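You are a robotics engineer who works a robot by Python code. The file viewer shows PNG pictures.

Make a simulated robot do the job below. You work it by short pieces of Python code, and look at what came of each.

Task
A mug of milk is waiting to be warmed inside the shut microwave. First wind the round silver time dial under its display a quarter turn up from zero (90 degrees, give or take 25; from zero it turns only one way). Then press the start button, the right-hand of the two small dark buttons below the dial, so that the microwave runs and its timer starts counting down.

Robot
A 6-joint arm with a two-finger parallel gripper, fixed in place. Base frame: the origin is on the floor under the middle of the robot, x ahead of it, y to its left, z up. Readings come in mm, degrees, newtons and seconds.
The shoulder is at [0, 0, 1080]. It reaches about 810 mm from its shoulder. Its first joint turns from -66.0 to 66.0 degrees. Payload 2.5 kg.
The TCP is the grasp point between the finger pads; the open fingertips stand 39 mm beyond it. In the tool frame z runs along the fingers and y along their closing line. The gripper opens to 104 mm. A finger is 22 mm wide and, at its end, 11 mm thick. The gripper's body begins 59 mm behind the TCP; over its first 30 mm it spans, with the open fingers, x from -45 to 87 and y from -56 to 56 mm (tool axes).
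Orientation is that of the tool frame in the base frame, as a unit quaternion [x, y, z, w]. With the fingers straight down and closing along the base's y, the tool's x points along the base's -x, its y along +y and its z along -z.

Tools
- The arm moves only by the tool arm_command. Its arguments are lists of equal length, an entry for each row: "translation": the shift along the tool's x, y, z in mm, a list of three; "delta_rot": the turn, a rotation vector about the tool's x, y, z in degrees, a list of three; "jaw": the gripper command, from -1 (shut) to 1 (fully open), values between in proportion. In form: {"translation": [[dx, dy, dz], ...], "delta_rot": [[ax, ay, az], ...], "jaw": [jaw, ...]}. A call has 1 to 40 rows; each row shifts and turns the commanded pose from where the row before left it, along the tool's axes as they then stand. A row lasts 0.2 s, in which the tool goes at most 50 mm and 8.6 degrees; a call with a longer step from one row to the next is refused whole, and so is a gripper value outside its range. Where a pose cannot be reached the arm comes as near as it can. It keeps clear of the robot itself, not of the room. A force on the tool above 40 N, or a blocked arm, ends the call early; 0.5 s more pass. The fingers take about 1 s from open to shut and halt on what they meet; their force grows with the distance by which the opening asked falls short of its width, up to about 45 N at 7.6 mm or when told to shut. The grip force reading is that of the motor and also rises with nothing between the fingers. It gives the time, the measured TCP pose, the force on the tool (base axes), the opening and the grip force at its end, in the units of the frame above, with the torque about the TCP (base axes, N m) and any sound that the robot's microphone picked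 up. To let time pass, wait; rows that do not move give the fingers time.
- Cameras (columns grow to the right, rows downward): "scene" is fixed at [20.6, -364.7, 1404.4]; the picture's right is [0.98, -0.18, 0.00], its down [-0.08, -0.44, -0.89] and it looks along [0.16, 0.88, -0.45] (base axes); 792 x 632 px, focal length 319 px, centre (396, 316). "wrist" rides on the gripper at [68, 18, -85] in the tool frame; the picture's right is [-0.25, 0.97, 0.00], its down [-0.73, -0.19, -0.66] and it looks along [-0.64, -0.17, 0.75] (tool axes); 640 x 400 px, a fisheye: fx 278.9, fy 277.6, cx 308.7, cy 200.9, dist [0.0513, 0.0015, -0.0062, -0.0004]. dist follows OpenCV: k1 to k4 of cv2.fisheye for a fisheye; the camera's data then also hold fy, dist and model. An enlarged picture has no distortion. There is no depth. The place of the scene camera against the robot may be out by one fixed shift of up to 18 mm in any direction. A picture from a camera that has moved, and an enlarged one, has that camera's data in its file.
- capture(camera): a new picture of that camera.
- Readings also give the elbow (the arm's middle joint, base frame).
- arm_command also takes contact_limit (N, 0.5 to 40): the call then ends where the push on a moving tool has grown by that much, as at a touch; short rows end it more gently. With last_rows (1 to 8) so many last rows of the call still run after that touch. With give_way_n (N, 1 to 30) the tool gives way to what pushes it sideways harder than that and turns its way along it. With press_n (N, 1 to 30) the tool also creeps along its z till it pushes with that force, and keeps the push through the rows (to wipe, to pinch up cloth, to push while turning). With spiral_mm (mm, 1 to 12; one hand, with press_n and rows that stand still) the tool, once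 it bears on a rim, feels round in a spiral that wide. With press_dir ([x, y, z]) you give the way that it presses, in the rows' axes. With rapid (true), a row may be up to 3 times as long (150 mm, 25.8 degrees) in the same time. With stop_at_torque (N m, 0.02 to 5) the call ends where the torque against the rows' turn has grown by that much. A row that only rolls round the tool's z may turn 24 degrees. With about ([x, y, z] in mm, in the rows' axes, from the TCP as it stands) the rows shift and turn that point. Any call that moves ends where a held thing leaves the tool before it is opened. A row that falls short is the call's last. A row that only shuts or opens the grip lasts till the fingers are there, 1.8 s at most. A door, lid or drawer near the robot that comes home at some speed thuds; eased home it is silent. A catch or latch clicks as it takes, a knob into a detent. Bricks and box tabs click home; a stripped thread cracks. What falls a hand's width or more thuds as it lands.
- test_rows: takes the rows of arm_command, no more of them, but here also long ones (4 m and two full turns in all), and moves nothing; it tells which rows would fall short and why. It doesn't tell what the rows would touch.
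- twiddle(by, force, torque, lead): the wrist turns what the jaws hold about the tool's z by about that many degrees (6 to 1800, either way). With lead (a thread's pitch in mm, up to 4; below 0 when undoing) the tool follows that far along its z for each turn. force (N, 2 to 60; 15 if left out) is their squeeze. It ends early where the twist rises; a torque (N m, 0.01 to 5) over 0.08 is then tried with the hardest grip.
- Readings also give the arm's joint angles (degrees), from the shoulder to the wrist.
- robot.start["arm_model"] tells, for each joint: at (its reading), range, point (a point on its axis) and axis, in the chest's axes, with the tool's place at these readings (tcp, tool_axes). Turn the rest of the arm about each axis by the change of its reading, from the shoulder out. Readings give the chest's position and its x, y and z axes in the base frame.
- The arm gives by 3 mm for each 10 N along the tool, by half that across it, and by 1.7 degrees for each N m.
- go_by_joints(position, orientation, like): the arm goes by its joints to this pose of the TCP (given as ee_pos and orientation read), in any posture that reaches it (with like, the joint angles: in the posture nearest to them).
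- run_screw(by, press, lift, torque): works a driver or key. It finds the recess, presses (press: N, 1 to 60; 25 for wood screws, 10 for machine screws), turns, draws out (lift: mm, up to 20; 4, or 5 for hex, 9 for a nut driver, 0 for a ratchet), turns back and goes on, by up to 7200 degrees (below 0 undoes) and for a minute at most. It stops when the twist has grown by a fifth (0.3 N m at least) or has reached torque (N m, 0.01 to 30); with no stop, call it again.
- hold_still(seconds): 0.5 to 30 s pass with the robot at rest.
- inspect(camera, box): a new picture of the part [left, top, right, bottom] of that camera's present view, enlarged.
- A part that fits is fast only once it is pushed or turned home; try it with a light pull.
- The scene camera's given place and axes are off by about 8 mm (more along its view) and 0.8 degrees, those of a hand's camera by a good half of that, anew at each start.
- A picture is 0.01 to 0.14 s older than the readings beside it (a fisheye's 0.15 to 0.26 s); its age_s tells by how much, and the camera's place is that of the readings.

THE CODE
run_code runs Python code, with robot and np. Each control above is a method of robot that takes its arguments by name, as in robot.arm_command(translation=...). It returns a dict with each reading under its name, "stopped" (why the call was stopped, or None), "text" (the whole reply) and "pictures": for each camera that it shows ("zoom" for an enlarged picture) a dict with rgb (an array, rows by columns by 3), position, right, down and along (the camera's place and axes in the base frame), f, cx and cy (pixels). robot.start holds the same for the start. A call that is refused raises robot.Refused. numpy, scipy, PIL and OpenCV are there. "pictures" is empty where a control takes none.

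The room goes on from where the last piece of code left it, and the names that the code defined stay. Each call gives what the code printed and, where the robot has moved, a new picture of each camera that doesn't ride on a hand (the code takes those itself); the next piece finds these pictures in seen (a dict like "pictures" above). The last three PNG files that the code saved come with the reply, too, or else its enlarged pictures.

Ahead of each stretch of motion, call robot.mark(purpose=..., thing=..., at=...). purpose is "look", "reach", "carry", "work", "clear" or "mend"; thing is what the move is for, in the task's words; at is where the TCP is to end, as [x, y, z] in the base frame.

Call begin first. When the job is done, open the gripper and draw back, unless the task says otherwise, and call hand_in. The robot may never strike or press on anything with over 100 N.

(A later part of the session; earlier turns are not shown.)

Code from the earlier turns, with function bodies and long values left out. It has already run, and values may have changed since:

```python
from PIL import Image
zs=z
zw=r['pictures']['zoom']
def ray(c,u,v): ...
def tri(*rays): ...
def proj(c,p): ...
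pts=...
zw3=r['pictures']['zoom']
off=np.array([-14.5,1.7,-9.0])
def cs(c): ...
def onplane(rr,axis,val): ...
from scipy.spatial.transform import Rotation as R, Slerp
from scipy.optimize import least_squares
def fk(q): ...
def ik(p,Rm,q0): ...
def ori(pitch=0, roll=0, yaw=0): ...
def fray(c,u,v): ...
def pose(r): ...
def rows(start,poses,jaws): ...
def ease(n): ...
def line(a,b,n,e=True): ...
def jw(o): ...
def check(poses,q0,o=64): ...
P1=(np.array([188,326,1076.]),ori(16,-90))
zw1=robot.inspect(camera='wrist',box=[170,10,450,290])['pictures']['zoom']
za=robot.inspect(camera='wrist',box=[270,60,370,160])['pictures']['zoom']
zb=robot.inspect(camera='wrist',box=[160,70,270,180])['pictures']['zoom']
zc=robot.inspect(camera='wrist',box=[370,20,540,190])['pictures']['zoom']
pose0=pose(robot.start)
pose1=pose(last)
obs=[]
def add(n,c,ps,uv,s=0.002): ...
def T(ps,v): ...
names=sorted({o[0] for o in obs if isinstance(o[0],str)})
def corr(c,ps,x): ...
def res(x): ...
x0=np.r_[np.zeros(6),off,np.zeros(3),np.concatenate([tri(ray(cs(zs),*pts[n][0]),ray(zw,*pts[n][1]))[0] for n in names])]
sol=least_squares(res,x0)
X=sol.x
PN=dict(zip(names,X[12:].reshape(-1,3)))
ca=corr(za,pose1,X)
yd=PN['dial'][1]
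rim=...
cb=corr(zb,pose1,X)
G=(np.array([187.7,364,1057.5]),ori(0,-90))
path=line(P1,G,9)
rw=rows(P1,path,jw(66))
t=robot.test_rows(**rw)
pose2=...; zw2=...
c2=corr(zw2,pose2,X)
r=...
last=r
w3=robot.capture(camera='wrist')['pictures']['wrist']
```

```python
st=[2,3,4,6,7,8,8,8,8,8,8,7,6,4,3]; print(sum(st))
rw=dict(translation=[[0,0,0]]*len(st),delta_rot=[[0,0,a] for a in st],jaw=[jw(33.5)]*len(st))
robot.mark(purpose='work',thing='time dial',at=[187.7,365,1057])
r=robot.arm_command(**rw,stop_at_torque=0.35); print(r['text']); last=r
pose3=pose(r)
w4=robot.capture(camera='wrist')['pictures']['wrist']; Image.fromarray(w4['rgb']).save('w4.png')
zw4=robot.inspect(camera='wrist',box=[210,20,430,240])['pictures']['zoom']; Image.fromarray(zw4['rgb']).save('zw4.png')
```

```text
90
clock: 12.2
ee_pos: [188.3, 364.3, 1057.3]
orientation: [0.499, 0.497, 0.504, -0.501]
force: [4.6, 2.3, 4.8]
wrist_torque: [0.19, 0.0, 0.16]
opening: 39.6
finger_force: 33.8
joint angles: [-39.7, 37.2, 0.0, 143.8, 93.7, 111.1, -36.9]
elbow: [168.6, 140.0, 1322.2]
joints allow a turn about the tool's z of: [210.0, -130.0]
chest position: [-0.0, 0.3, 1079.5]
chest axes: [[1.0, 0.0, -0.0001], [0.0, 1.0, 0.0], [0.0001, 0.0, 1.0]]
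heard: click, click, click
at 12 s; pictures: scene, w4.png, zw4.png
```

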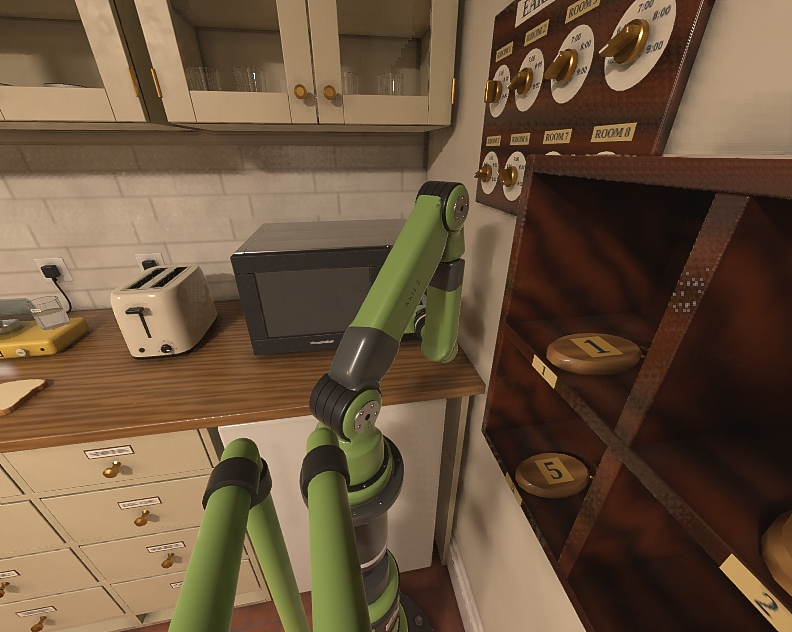

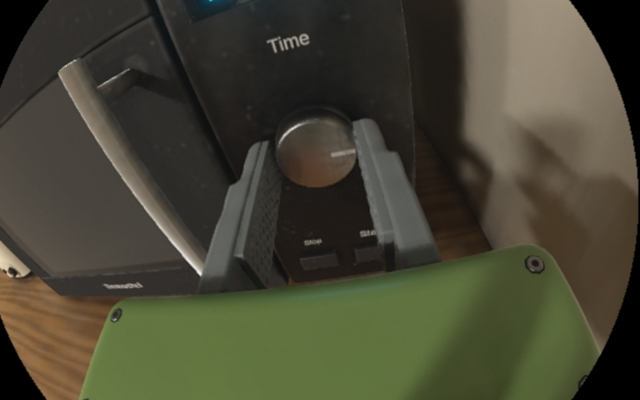

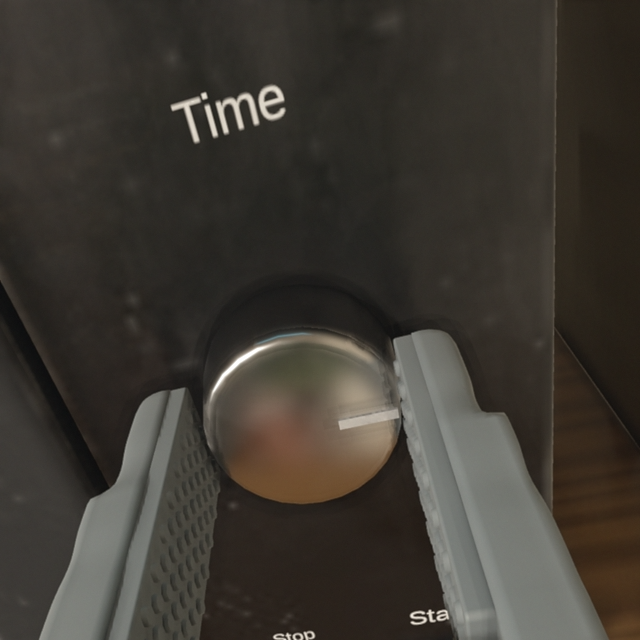

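```python
c4=corr(zw4,pose3,X)
a=onplane(ray(c4,339,425),1,389); b=onplane(ray(c4,399,414),1,389); print(a,b,np.degrees(np.arctan2(b[0]-a[0],b[2]-a[2])))
print('centre',onplane(ray(c4,302,422),1,389))
A=(np.array([188.0,364.6,1057.2]),ori(0,0))
Rb=ori(20,0)
edge=np.array([209.7,394,950.5]); B=(edge-Rb@np.array([11,0,39]),Rb); print(B[0])
# bezier: back first, then down
ss=ease(14); ctrl=[A[0],np.array([188,332,1057.]),np.array([205,338,1010.]),B[0]]
bez=lambda s:(1-s)**3*ctrl[0]+3*s*(1-s)**2*ctrl[1]+3*s*s*(1-s)*ctrl[2]+s**3*ctrl[3]
path=[(bez(s),ori(20*min(1,1-(1-s)**2),0)) for s in ss]
check(path,last['joint angles'],56)
```

```text
[ 196.84  389.   1056.15] [ 208.78  389.   1055.63] 92.4730735326777
centre [ 189.85  389.   1058.68]
[209.7  353.59 953.5 ]
[ 188.01  363.39 1057.17] [-39.  36. 144.  94. 109. -35.] 0.0 elb [ 168.  139. 1329.] wr [ 188.  155. 1059.] tipy 402
[ 188.12  360.04 1056.83] [-39.  35. 144.  95. 106. -33.] 0.0 elb [ 165.  133. 1334.] wr [ 188.  152. 1064.] tipy 399
[ 188.57  355.27 1055.51] [-38.  33. 145.  96. 102. -31.] 0.0 elb [ 161.  126. 1340.] wr [ 188.  147. 1071.] tipy 395
[ 189.61  350.1  1052.36] [-37.  32. 145.  97.  98. -28.] 0.0 elb [ 158.  119. 1345.] wr [ 190.  143. 1077.] tipy 390
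[ 191.42  345.54 1046.63] [-36.  31. 146.  98.  93. -25.] 0.0 elb [ 155.  113. 1349.] wr [ 191.  140. 1082.] tipy 386
[ 193.99  342.38 1037.94] [-36.  30. 145.  98.  89. -23.] 0.0 elb [ 155.  111. 1350.] wr [ 194.  139. 1083.] tipy 383
[ 197.09  341.02 1026.46] [-35.  31. 145.  99.  86. -21.] 0.0 elb [ 159.  112. 1348.] wr [ 197.  140. 1080.] tipy 382
[ 200.36  341.46 1012.89] [-35.  33. 144. 100.  84. -21.] 0.0 elb [ 165.  117. 1342.] wr [ 200.  142. 1074.] tipy 382
[203.42 343.31 998.35] [-36.  35. 143. 101.  83. -22.] 0.0 elb [ 173.  124. 1333.] wr [ 203.  145. 1064.] tipy 384
[205.93 346.   984.15] [-36.  38. 142. 102.  84. -24.] 0.0 elb [ 182.  132. 1323.] wr [ 206.  149. 1053.] tipy 386
[207.76 348.87 971.6 ] [-36.  41. 140. 102.  84. -25.] 0.0 elb [ 190.  139. 1313.] wr [ 208.  153. 1042.] tipy 389
[208.91 351.35 961.82] [-37.  43. 140. 103.  85. -26.] 0.0 elb [ 196.  146. 1304.] wr [ 209.  155. 1033.] tipy 392
[209.52 353.01 955.62] [-37.  44. 139. 103.  85. -27.] 0.0 elb [ 199.  149. 1298.] wr [ 209.  157. 1027.] tipy 393
[209.7  353.59 953.5 ] [-37.  44. 139. 103.  86. -28.] 0.0 elb [ 200.  151. 1296.] wr [ 210.  158. 1025.] tipy 394
at 12 s; pictures: none, as the robot has not moved
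```

```python
robot.mark(purpose='clear',thing='time dial',at=A[0].tolist())
r=robot.arm_command(translation=[[0,0,0]],delta_rot=[[0,0,0]],jaw=[jw(56)]); print(r['text'])
assert r['opening']>50
jaws=[jw(56)]*6+[jw(46),jw(34),jw(22),jw(10),-1,-1,-1,-1]
rw=rows(A,path,jaws)
t=robot.test_rows(**rw); print(t['text'])
assert 'every row is in reach' in t['text']
robot.mark(purpose='reach',thing='start button',at=B[0].tolist())
r=robot.arm_command(**rw); print(r['text']); last=r
pose5=pose(r)
w5=robot.capture(camera='wrist')['pictures']['wrist']; Image.fromarray(w5['rgb']).save('w5.png')
zw5=robot.inspect(camera='wrist',box=[230,50,400,220])['pictures']['zoom']; Image.fromarray(zw5['rgb']).save('zw5.png')
c5=corr(zw5,pose5,X)
print([proj(c5,p) for p in [(195.3,408.3,956.5),(224.3,408.3,956.5),(195.3,408.3,941),(224.3,408.3,941)]], proj(c5,T(pose5,(11,0,39))))
```

```text
clock: 13.4
ee_pos: [188.3, 364.3, 1057.2]
orientation: [0.499, 0.496, 0.503, -0.502]
force: [0.5, -0.2, -0.8]
mean force: [0.25, -0.19, 0.16]
wrist_torque: [0.03, -0.02, 0.03]
opening: 56.6
finger_force: 0.1
joint angles: [-39.6, 37.2, 0.0, 143.8, 93.7, 111.0, -36.7]
elbow: [168.6, 140.0, 1322.2]
joints allow a turn about the tool's z of: [200.0, -130.0]
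chest position: [-0.1, 0.3, 1079.5]
chest axes: [[1.0, 0.0, 0.0], [0.0, 1.0, 0.0], [0.0, 0.0, 1.0]]
every row is in reach
clock: 16.7
ee_pos: [208.2, 353.2, 952.6]
orientation: [0.579, 0.578, 0.406, -0.407]
force: [0.2, 0.5, -0.3]
wrist_torque: [0.01, 0.02, 0.0]
opening: 0.3
finger_force: 44.1
joint angles: [-36.9, 45.1, 0.0, 138.9, 102.9, 86.3, -28.4]
elbow: [200.4, 152.2, 1293.7]
joints allow a turn about the tool's z of: [200.0, -140.0]
chest position: [-0.1, 0.3, 1079.5]
chest axes: [[1.0, 0.0, 0.0], [0.0, 1.0, 0.0], [0.0, 0.0, 1.0]]
[array([181.67, 216.38]), array([371.6 , 164.66]), array([214.11, 290.66]), array([388.09, 246.  ])] [284.39 298.45]
at 17 s; pictures: scene, w5.png, zw5.png
```

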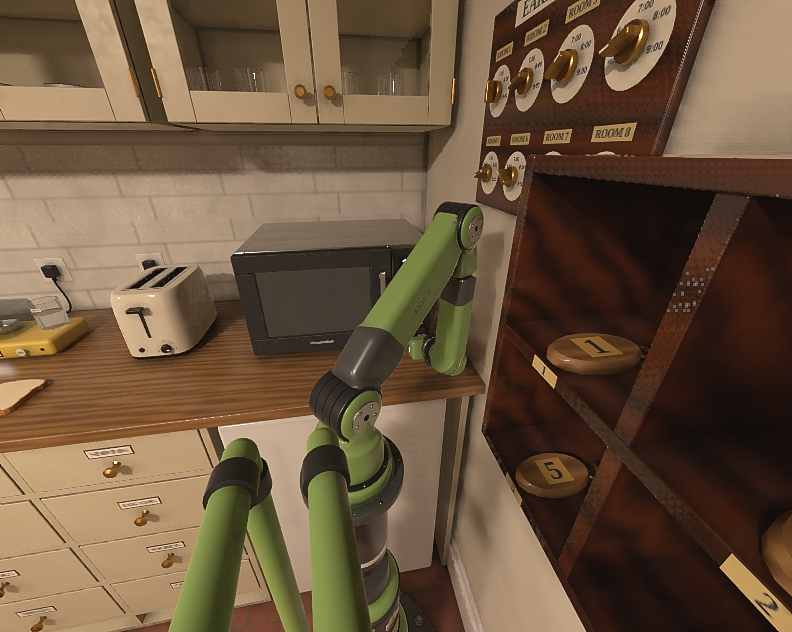

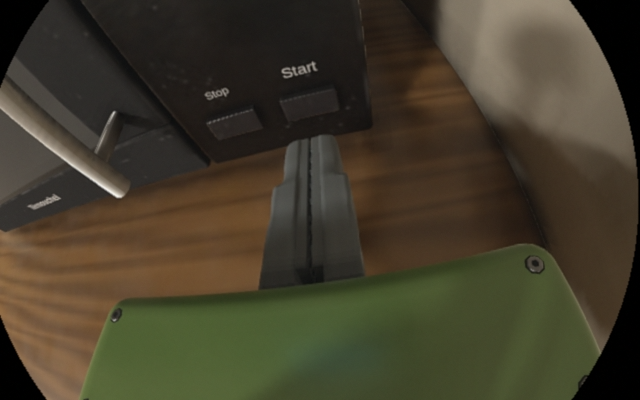

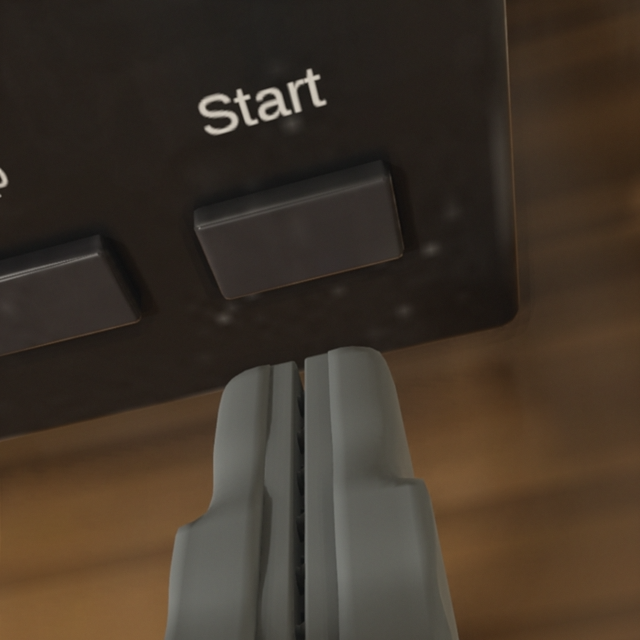

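```python
def intool(c,ps,uv,xx=11,XX=None):
    o,d=ray(corr(c,ps,X if XX is None else XX),*uv); o=ps[1].T@(o-ps[0]); d=ps[1].T@d
    return o+d*(xx-o[0])/d[0]
for XX in (X,np.zeros(12)):
    print('104',intool(zw3,pose0,(407,197),11,XX),intool(zw3,pose0,(112,270),11,XX),intool(zw3,pose0,(408,258),-11,XX),intool(zw3,pose0,(137,314),-11,XX))
    print('66.8',intool(zw2,pose2,(473,177),11,XX),intool(zw2,pose2,(120,263),11,XX),intool(zw2,pose2,(158,347),-11,XX))
    print('39.6',intool(zw4,pose3,(393,339),11,XX),intool(zw4,pose3,(187,388),11,XX))
    print('0',intool(zw5,pose5,(305,357),11,XX),intool(zw5,pose5,(297,362),11,XX))
for uv in [(197,228),(388,175),(226,298),(402,256)]:
    print(onplane(ray(c5,*uv),1,407))
print(tri(ray(c5,304,238),ray(cb,331,457)))
```

```text
104 [11.   53.2  39.82] [ 11.   -51.66  40.22] [-11.    53.35  38.97] [-11.   -52.52  42.51]
66.8 [11.   34.02 34.32] [ 11.   -33.85  34.2 ] [-11.  -34.8  36.3]
39.6 [11.   21.81 30.77] [ 11.   -19.89  30.8 ]
0 [11.    2.88 20.07] [11.    1.8  19.25]
104 [11.   54.   40.45] [ 11.   -47.33  40.97] [-11.    54.48  40.96] [-11.   -48.81  44.5 ]
66.8 [11.   35.47 35.16] [ 11.   -30.1   35.12] [-11.   -31.51  38.41]
39.6 [11.   23.76 31.79] [ 11.   -16.56  31.86]
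0 [11.    5.54 21.23] [11.    4.5  20.43]
[197.09 407.   954.81]
[226.32 407.   955.07]
[196.98 407.   940.05]
[226.15 407.   939.48]
(array([211.57, 412.71, 943.83]), [0.7, 0.7])
at 17 s; pictures: none, as the robot has not moved
```

```python
C=(B[0]+np.array([1.3,19,-6.0]),Rb)
rw=rows(B,line(B,C,5,e=False),-1)
robot.mark(purpose='reach',thing='start button',at=C[0].tolist())
r=robot.arm_command(**rw,contact_limit=4); print(r['text']); last=r
pose6=pose(r)
w6=robot.capture(camera='wrist')['pictures']['wrist']; Image.fromarray(w6['rgb']).save('w6.png')
zw6=robot.inspect(camera='wrist',box=[230,50,400,220])['pictures']['zoom']; Image.fromarray(zw6['rgb']).save('zw6.png')
c6=corr(zw6,pose6,X); print(T(pose6,(11,0,20)))
```

```text
clock: 18.1
ee_pos: [209.3, 372.2, 946.5]
orientation: [0.579, 0.578, 0.405, -0.407]
force: [1.4, 0.2, 0.6]
wrist_torque: [0.03, -0.01, -0.01]
opening: 0.3
finger_force: 43.8
joint angles: [-39.9, 46.5, 0.0, 136.0, 105.8, 85.1, -26.4]
elbow: [198.1, 167.2, 1286.5]
joints allow a turn about the tool's z of: [190.0, -140.0]
chest position: [-0.1, 0.3, 1079.5]
chest axes: [[1.0, 0.0, 0.0], [0.0, 1.0, 0.0], [0.0, 0.0, 1.0]]
[209.3  394.75 950.04]
at 18 s; pictures: scene, w6.png, zw6.png
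```

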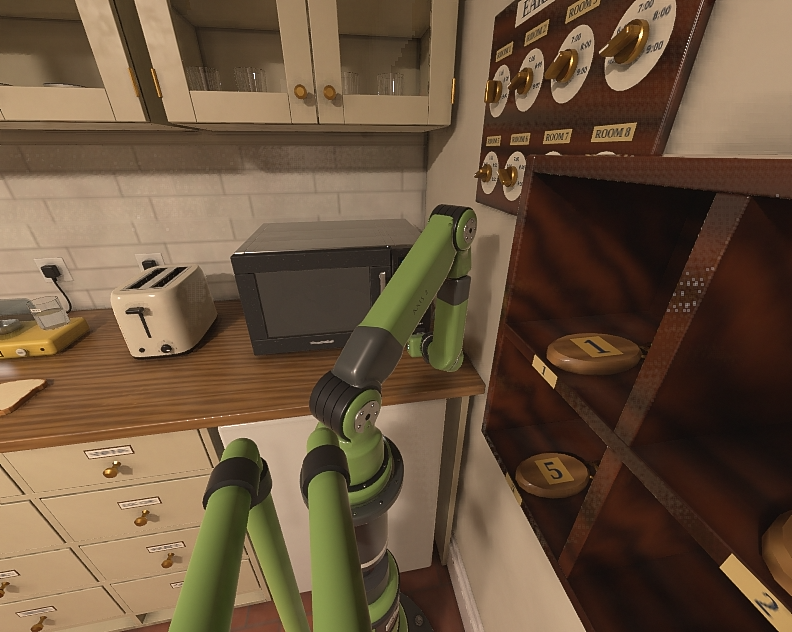

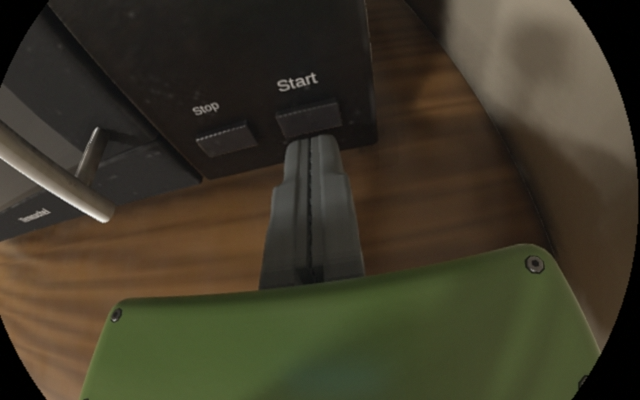

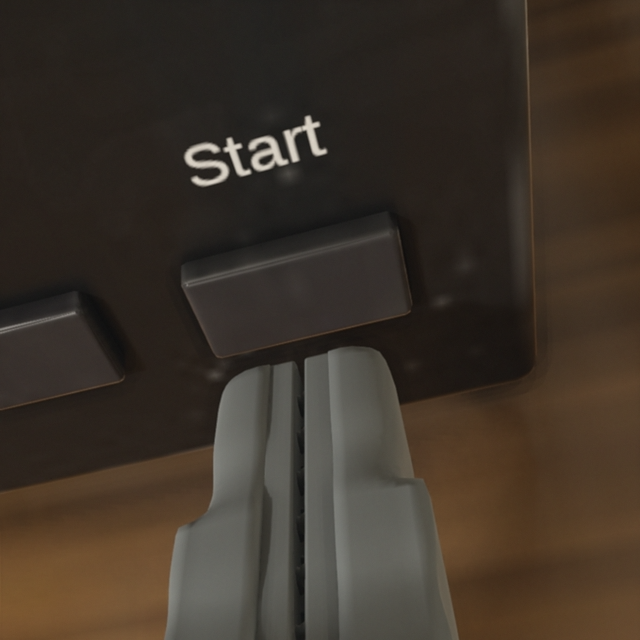

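```python
for a,b in zip([(197,228),(388,175),(226,298),(402,256)],[(185,283),(397,228),(219,357),(410,312)]):
    print(onplane(ray(c6,*b),1,407), tri(ray(c5,*a),ray(c6,*b)))
fw=Rb.T@np.array([0,1,0.]); dn=Rb.T@np.array([0,0,-1.])
Tn=[(fw*3+dn*0.5).tolist()]*2+[(fw*1.2).tolist()]*16+[(-fw*5).tolist(),(-fw*8).tolist()]
robot.mark(purpose='work',thing='start button',at=[209.5,388,946])
r=robot.arm_command(translation=Tn,delta_rot=[[0,0,0]]*len(Tn),jaw=[-1]*len(Tn),contact_limit=8,last_rows=2); print(r['text']); last=r
w7=robot.capture(camera='wrist')['pictures']['wrist']; Image.fromarray(w7['rgb']).save('w7.png')
zs7=robot.inspect(camera='scene',box=[220,190,520,430])['pictures']['zoom']; Image.fromarray(zs7['rgb']).save('zs7.png')
```

```text
[198.17 407.   956.76] (array([191.51, 430.25, 936.07]), [0.0, 0.0])
[227.15 407.   956.8 ] (array([227.02, 428.19, 938.  ]), [0.4, 0.4])
[198.07 407.   941.63] (array([193.25, 423.19, 924.8 ]), [0.2, 0.2])
[226.76 407.   941.37] (array([226.65, 425.1 , 922.43]), [0.3, 0.3])
clock: 21.4
ee_pos: [210.3, 372.0, 946.0]
orientation: [0.58, 0.579, 0.405, -0.406]
force: [-0.1, 0.4, 0.2]
wrist_torque: [-0.04, -0.03, -0.02]
opening: 0.3
finger_force: 43.6
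joint angles: [-39.8, 46.2, 0.0, 136.0, 105.9, 84.7, -26.1]
elbow: [196.6, 166.3, 1289.7]
joints allow a turn about the tool's z of: [200.0, -140.0]
a touch in row 10; it went on from row 19
chest position: [-0.1, 0.3, 1079.5]
chest axes: [[1.0, 0.0, 0.0], [0.0, 1.0, 0.0], [0.0, 0.0, 1.0]]
heard: click
at 22 s; pictures: scene, w7.png, zs7.png
```

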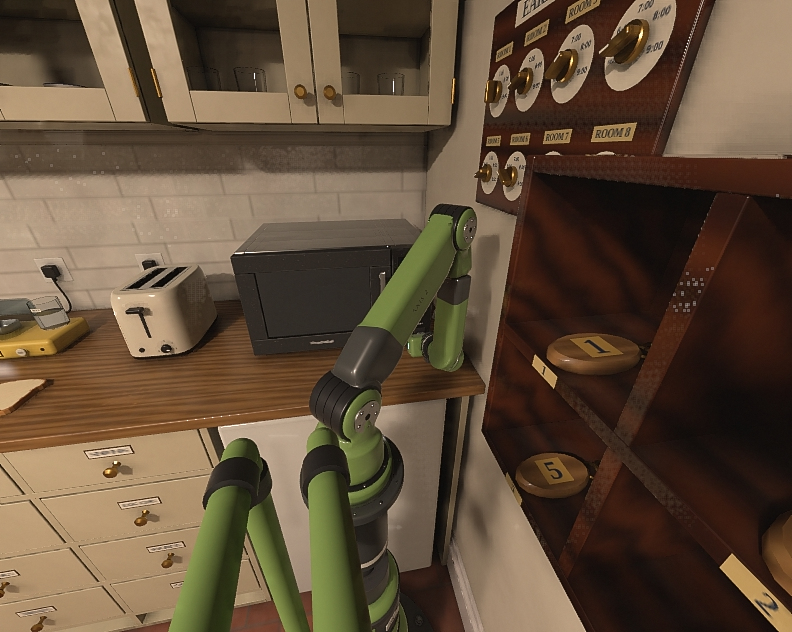

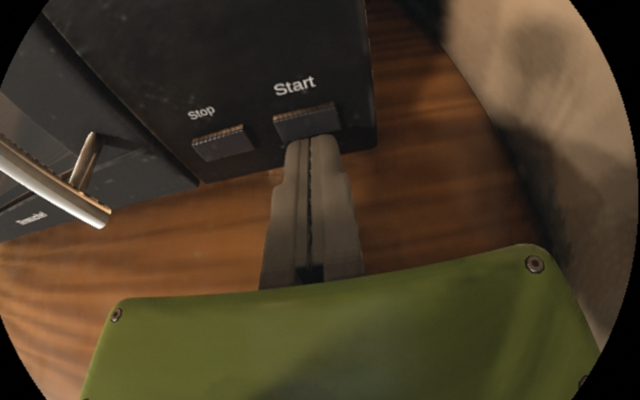

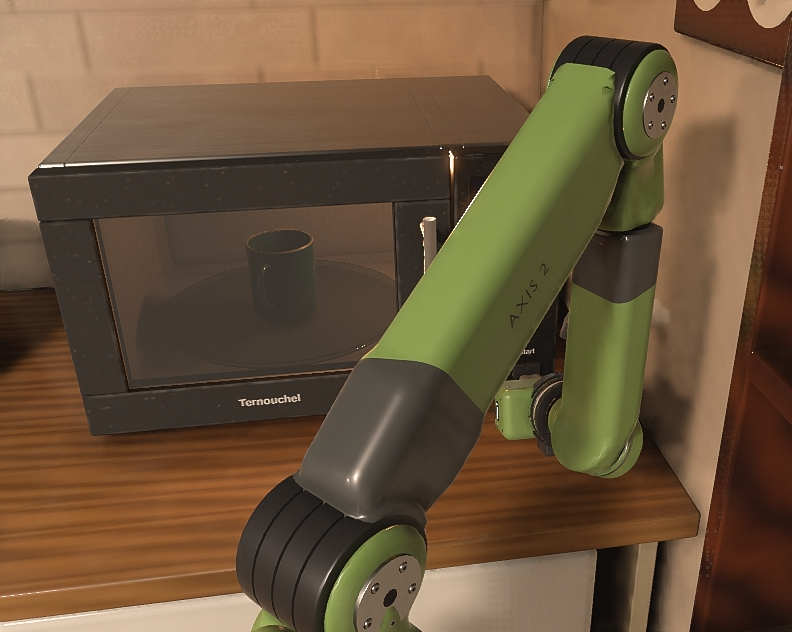

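```python
D0=pose(last)
E=(np.array([207,280,1185.]),ori(28,0))
ctrl=[D0[0],np.array([210,315,965.]),np.array([209,295,1090.]),E[0]]
ss=ease(14); sl=Slerp([0,1],R.from_matrix([D0[1],E[1]]))
path=[(bez(s),sl(min(1,s)).as_matrix()) for s in ss]
check(path,last['joint angles'],104)
jaws=[-1,-1,-1,-0.8,-0.5,-0.2,0.1,0.4,0.7,1,1,1,1,1]
rw=rows(D0,path,jaws)
t=robot.test_rows(**rw); print(t['text'])
assert 'every row is in reach' in t['text']
robot.mark(purpose='clear',thing='start button',at=E[0].tolist())
r=robot.arm_command(**rw); print(r['text']); last=r
pose8=pose(r)
w8=robot.capture(camera='wrist')['pictures']['wrist']; Image.fromarray(w8['rgb']).save('w8.png')
zs8=robot.inspect(camera='scene',box=[220,190,520,430])['pictures']['zoom']; Image.fromarray(zs8['rgb']).save('zs8.png')
```

```text
[210.29 369.87 946.76] [-40.  46. 136. 106.  85. -26.] 0.0 elb [ 197.  163. 1289.] wr [ 210.  174. 1019.] tipy 410
[210.25 363.8  949.59] [-39.  45. 137. 105.  84. -26.] 0.0 elb [ 198.  158. 1293.] wr [ 210.  168. 1022.] tipy 404
[210.18 354.63 955.83] [-37.  43. 139. 104.  83. -26.] 0.0 elb [ 196.  149. 1301.] wr [ 210.  160. 1030.] tipy 395
[210.05 343.53 967.09] [-35.  40. 141. 102.  82. -24.] 0.0 elb [ 191.  136. 1314.] wr [ 210.  150. 1044.] tipy 384
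[209.87 331.76 984.53] [-33.  35. 142. 100.  79. -20.] 0.0 elb [ 178.  118. 1332.] wr [ 210.  139. 1064.] tipy 372
[ 209.62  320.42 1008.22] [-31.  29. 144.  98.  74. -14.] 0.0 elb [ 157.   97. 1354.] wr [ 210.  129. 1090.] tipy 361
[ 209.29  310.25 1037.  ] [-30.  22. 144.  94.  70.  -5.] 0.0 elb [ 127.   73. 1376.] wr [ 209.  120. 1122.] tipy 350
[ 208.9   301.64 1068.6 ] [-28.  14. 143.  88.  66.   7.] 0.0 elb [  93.   50. 1393.] wr [ 209.  113. 1156.] tipy 342
[ 208.46  294.67 1100.2 ] [-27.   7. 141.  81.  63.  19.] 0.0 elb [  59.   31. 1404.] wr [ 208.  107. 1191.] tipy 335
[ 208.03  289.22 1129.07] [-26.   1. 138.  74.  63.  30.] 0.0 elb [  31.   16. 1409.] wr [ 208.  103. 1222.] tipy 329
[ 207.62  285.13 1153.02] [-26.  -3. 135.  68.  63.  39.] 0.0 elb [  11.    6. 1410.] wr [ 208.  100. 1248.] tipy 325
[ 207.29  282.27 1170.68] [-25.  -5. 133.  63.  64.  44.] 0.0 elb [  -1.   -0. 1411.] wr [ 207.   97. 1267.] tipy 322
[ 207.07  280.57 1181.41] [-25.  -6. 131.  60.  65.  48.] 0.0 elb [  -8.   -3. 1411.] wr [ 207.   96. 1279.] tipy 320
[ 207.  280. 1185.] [-25.  -7. 131.  59.  65.  49.] 0.0 elb [ -10.   -4. 1410.] wr [ 207.   96. 1283.] tipy 320
every row is in reach
clock: 26.9
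ee_pos: [206.6, 278.4, 1182.3]
orientation: [0.607, 0.603, 0.367, -0.364]
force: [-0.2, 0.0, 0.6]
wrist_torque: [-0.01, 0.0, -0.02]
opening: 103.8
finger_force: 0.0
joint angles: [-24.7, -6.7, 0.0, 131.4, 60.5, 64.6, 47.7]
elbow: [-11.1, -3.8, 1412.8]
joints allow a turn about the tool's z of: [120.0, -220.0]
chest position: [-0.1, 0.3, 1079.5]
chest axes: [[1.0, 0.0, 0.0], [0.0, 1.0, 0.0], [0.0, 0.0, 1.0]]
at 27 s; pictures: scene, w8.png, zs8.png
```

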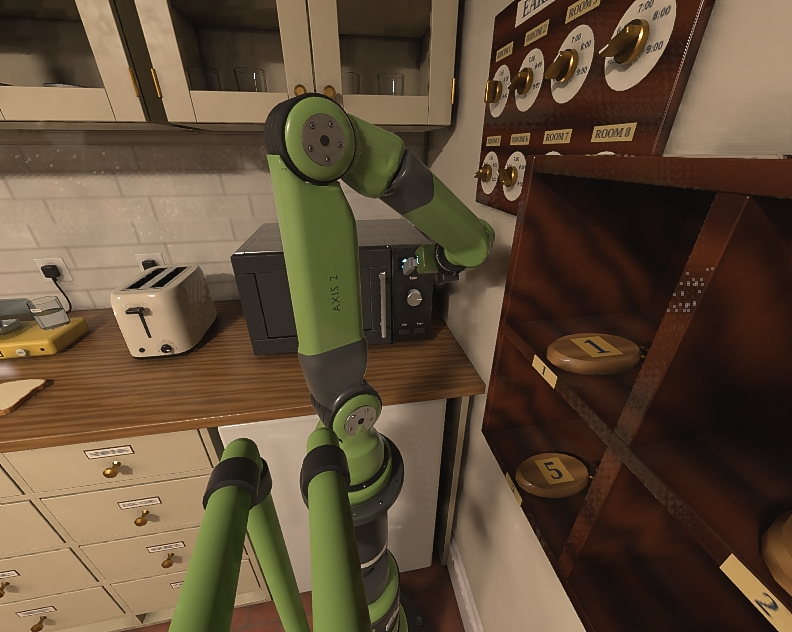

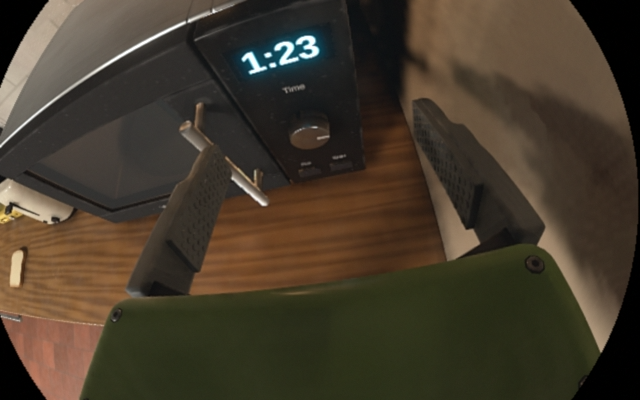

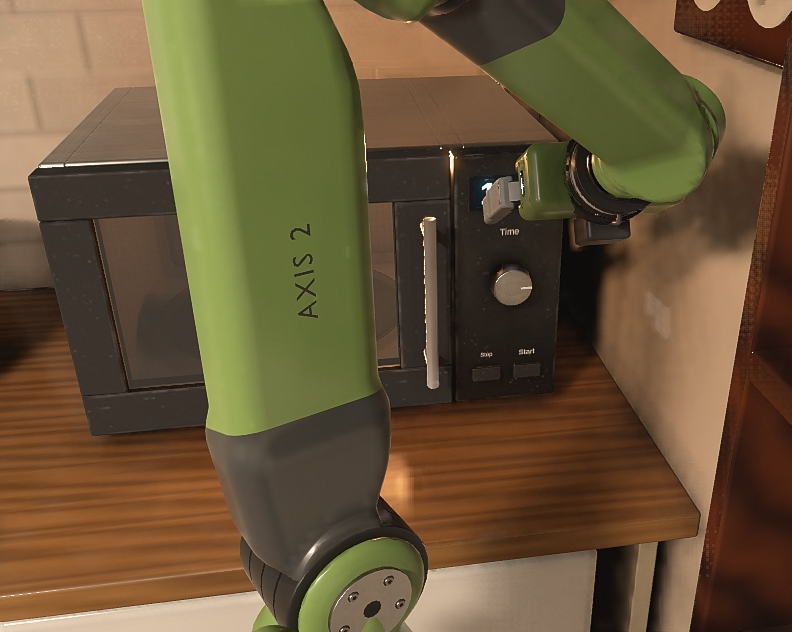

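```python
r=robot.hold_still(seconds=2); print(r['clock'])
z9=robot.inspect(camera='wrist',box=[210,10,390,190])['pictures']['zoom']; Image.fromarray(z9['rgb']).save('z9.png')
```

```text
31.1
at 31 s; pictures: scene, z9.png
```

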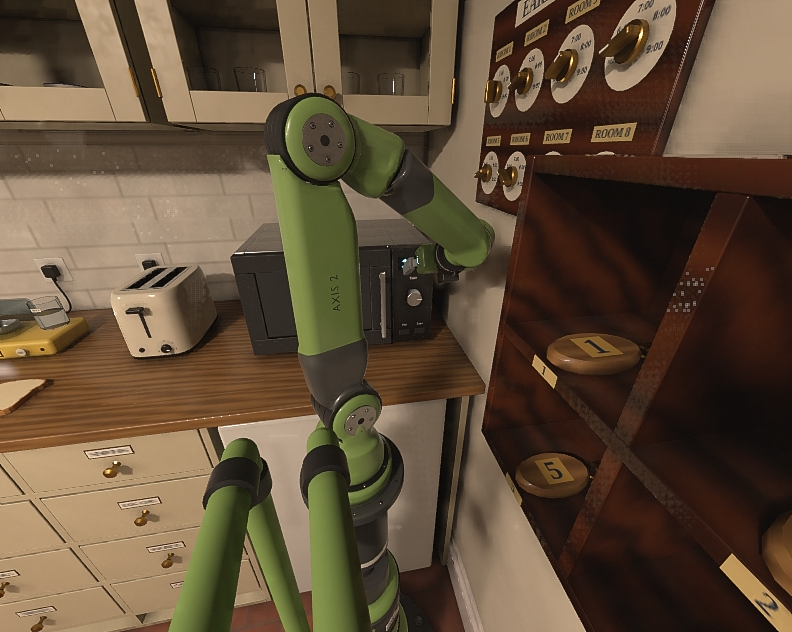

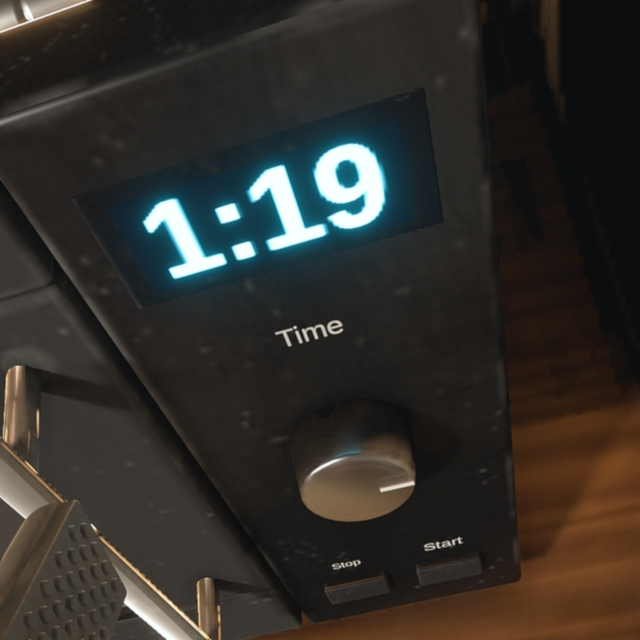

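Request:
hand_in()

```text
Handed in.
```

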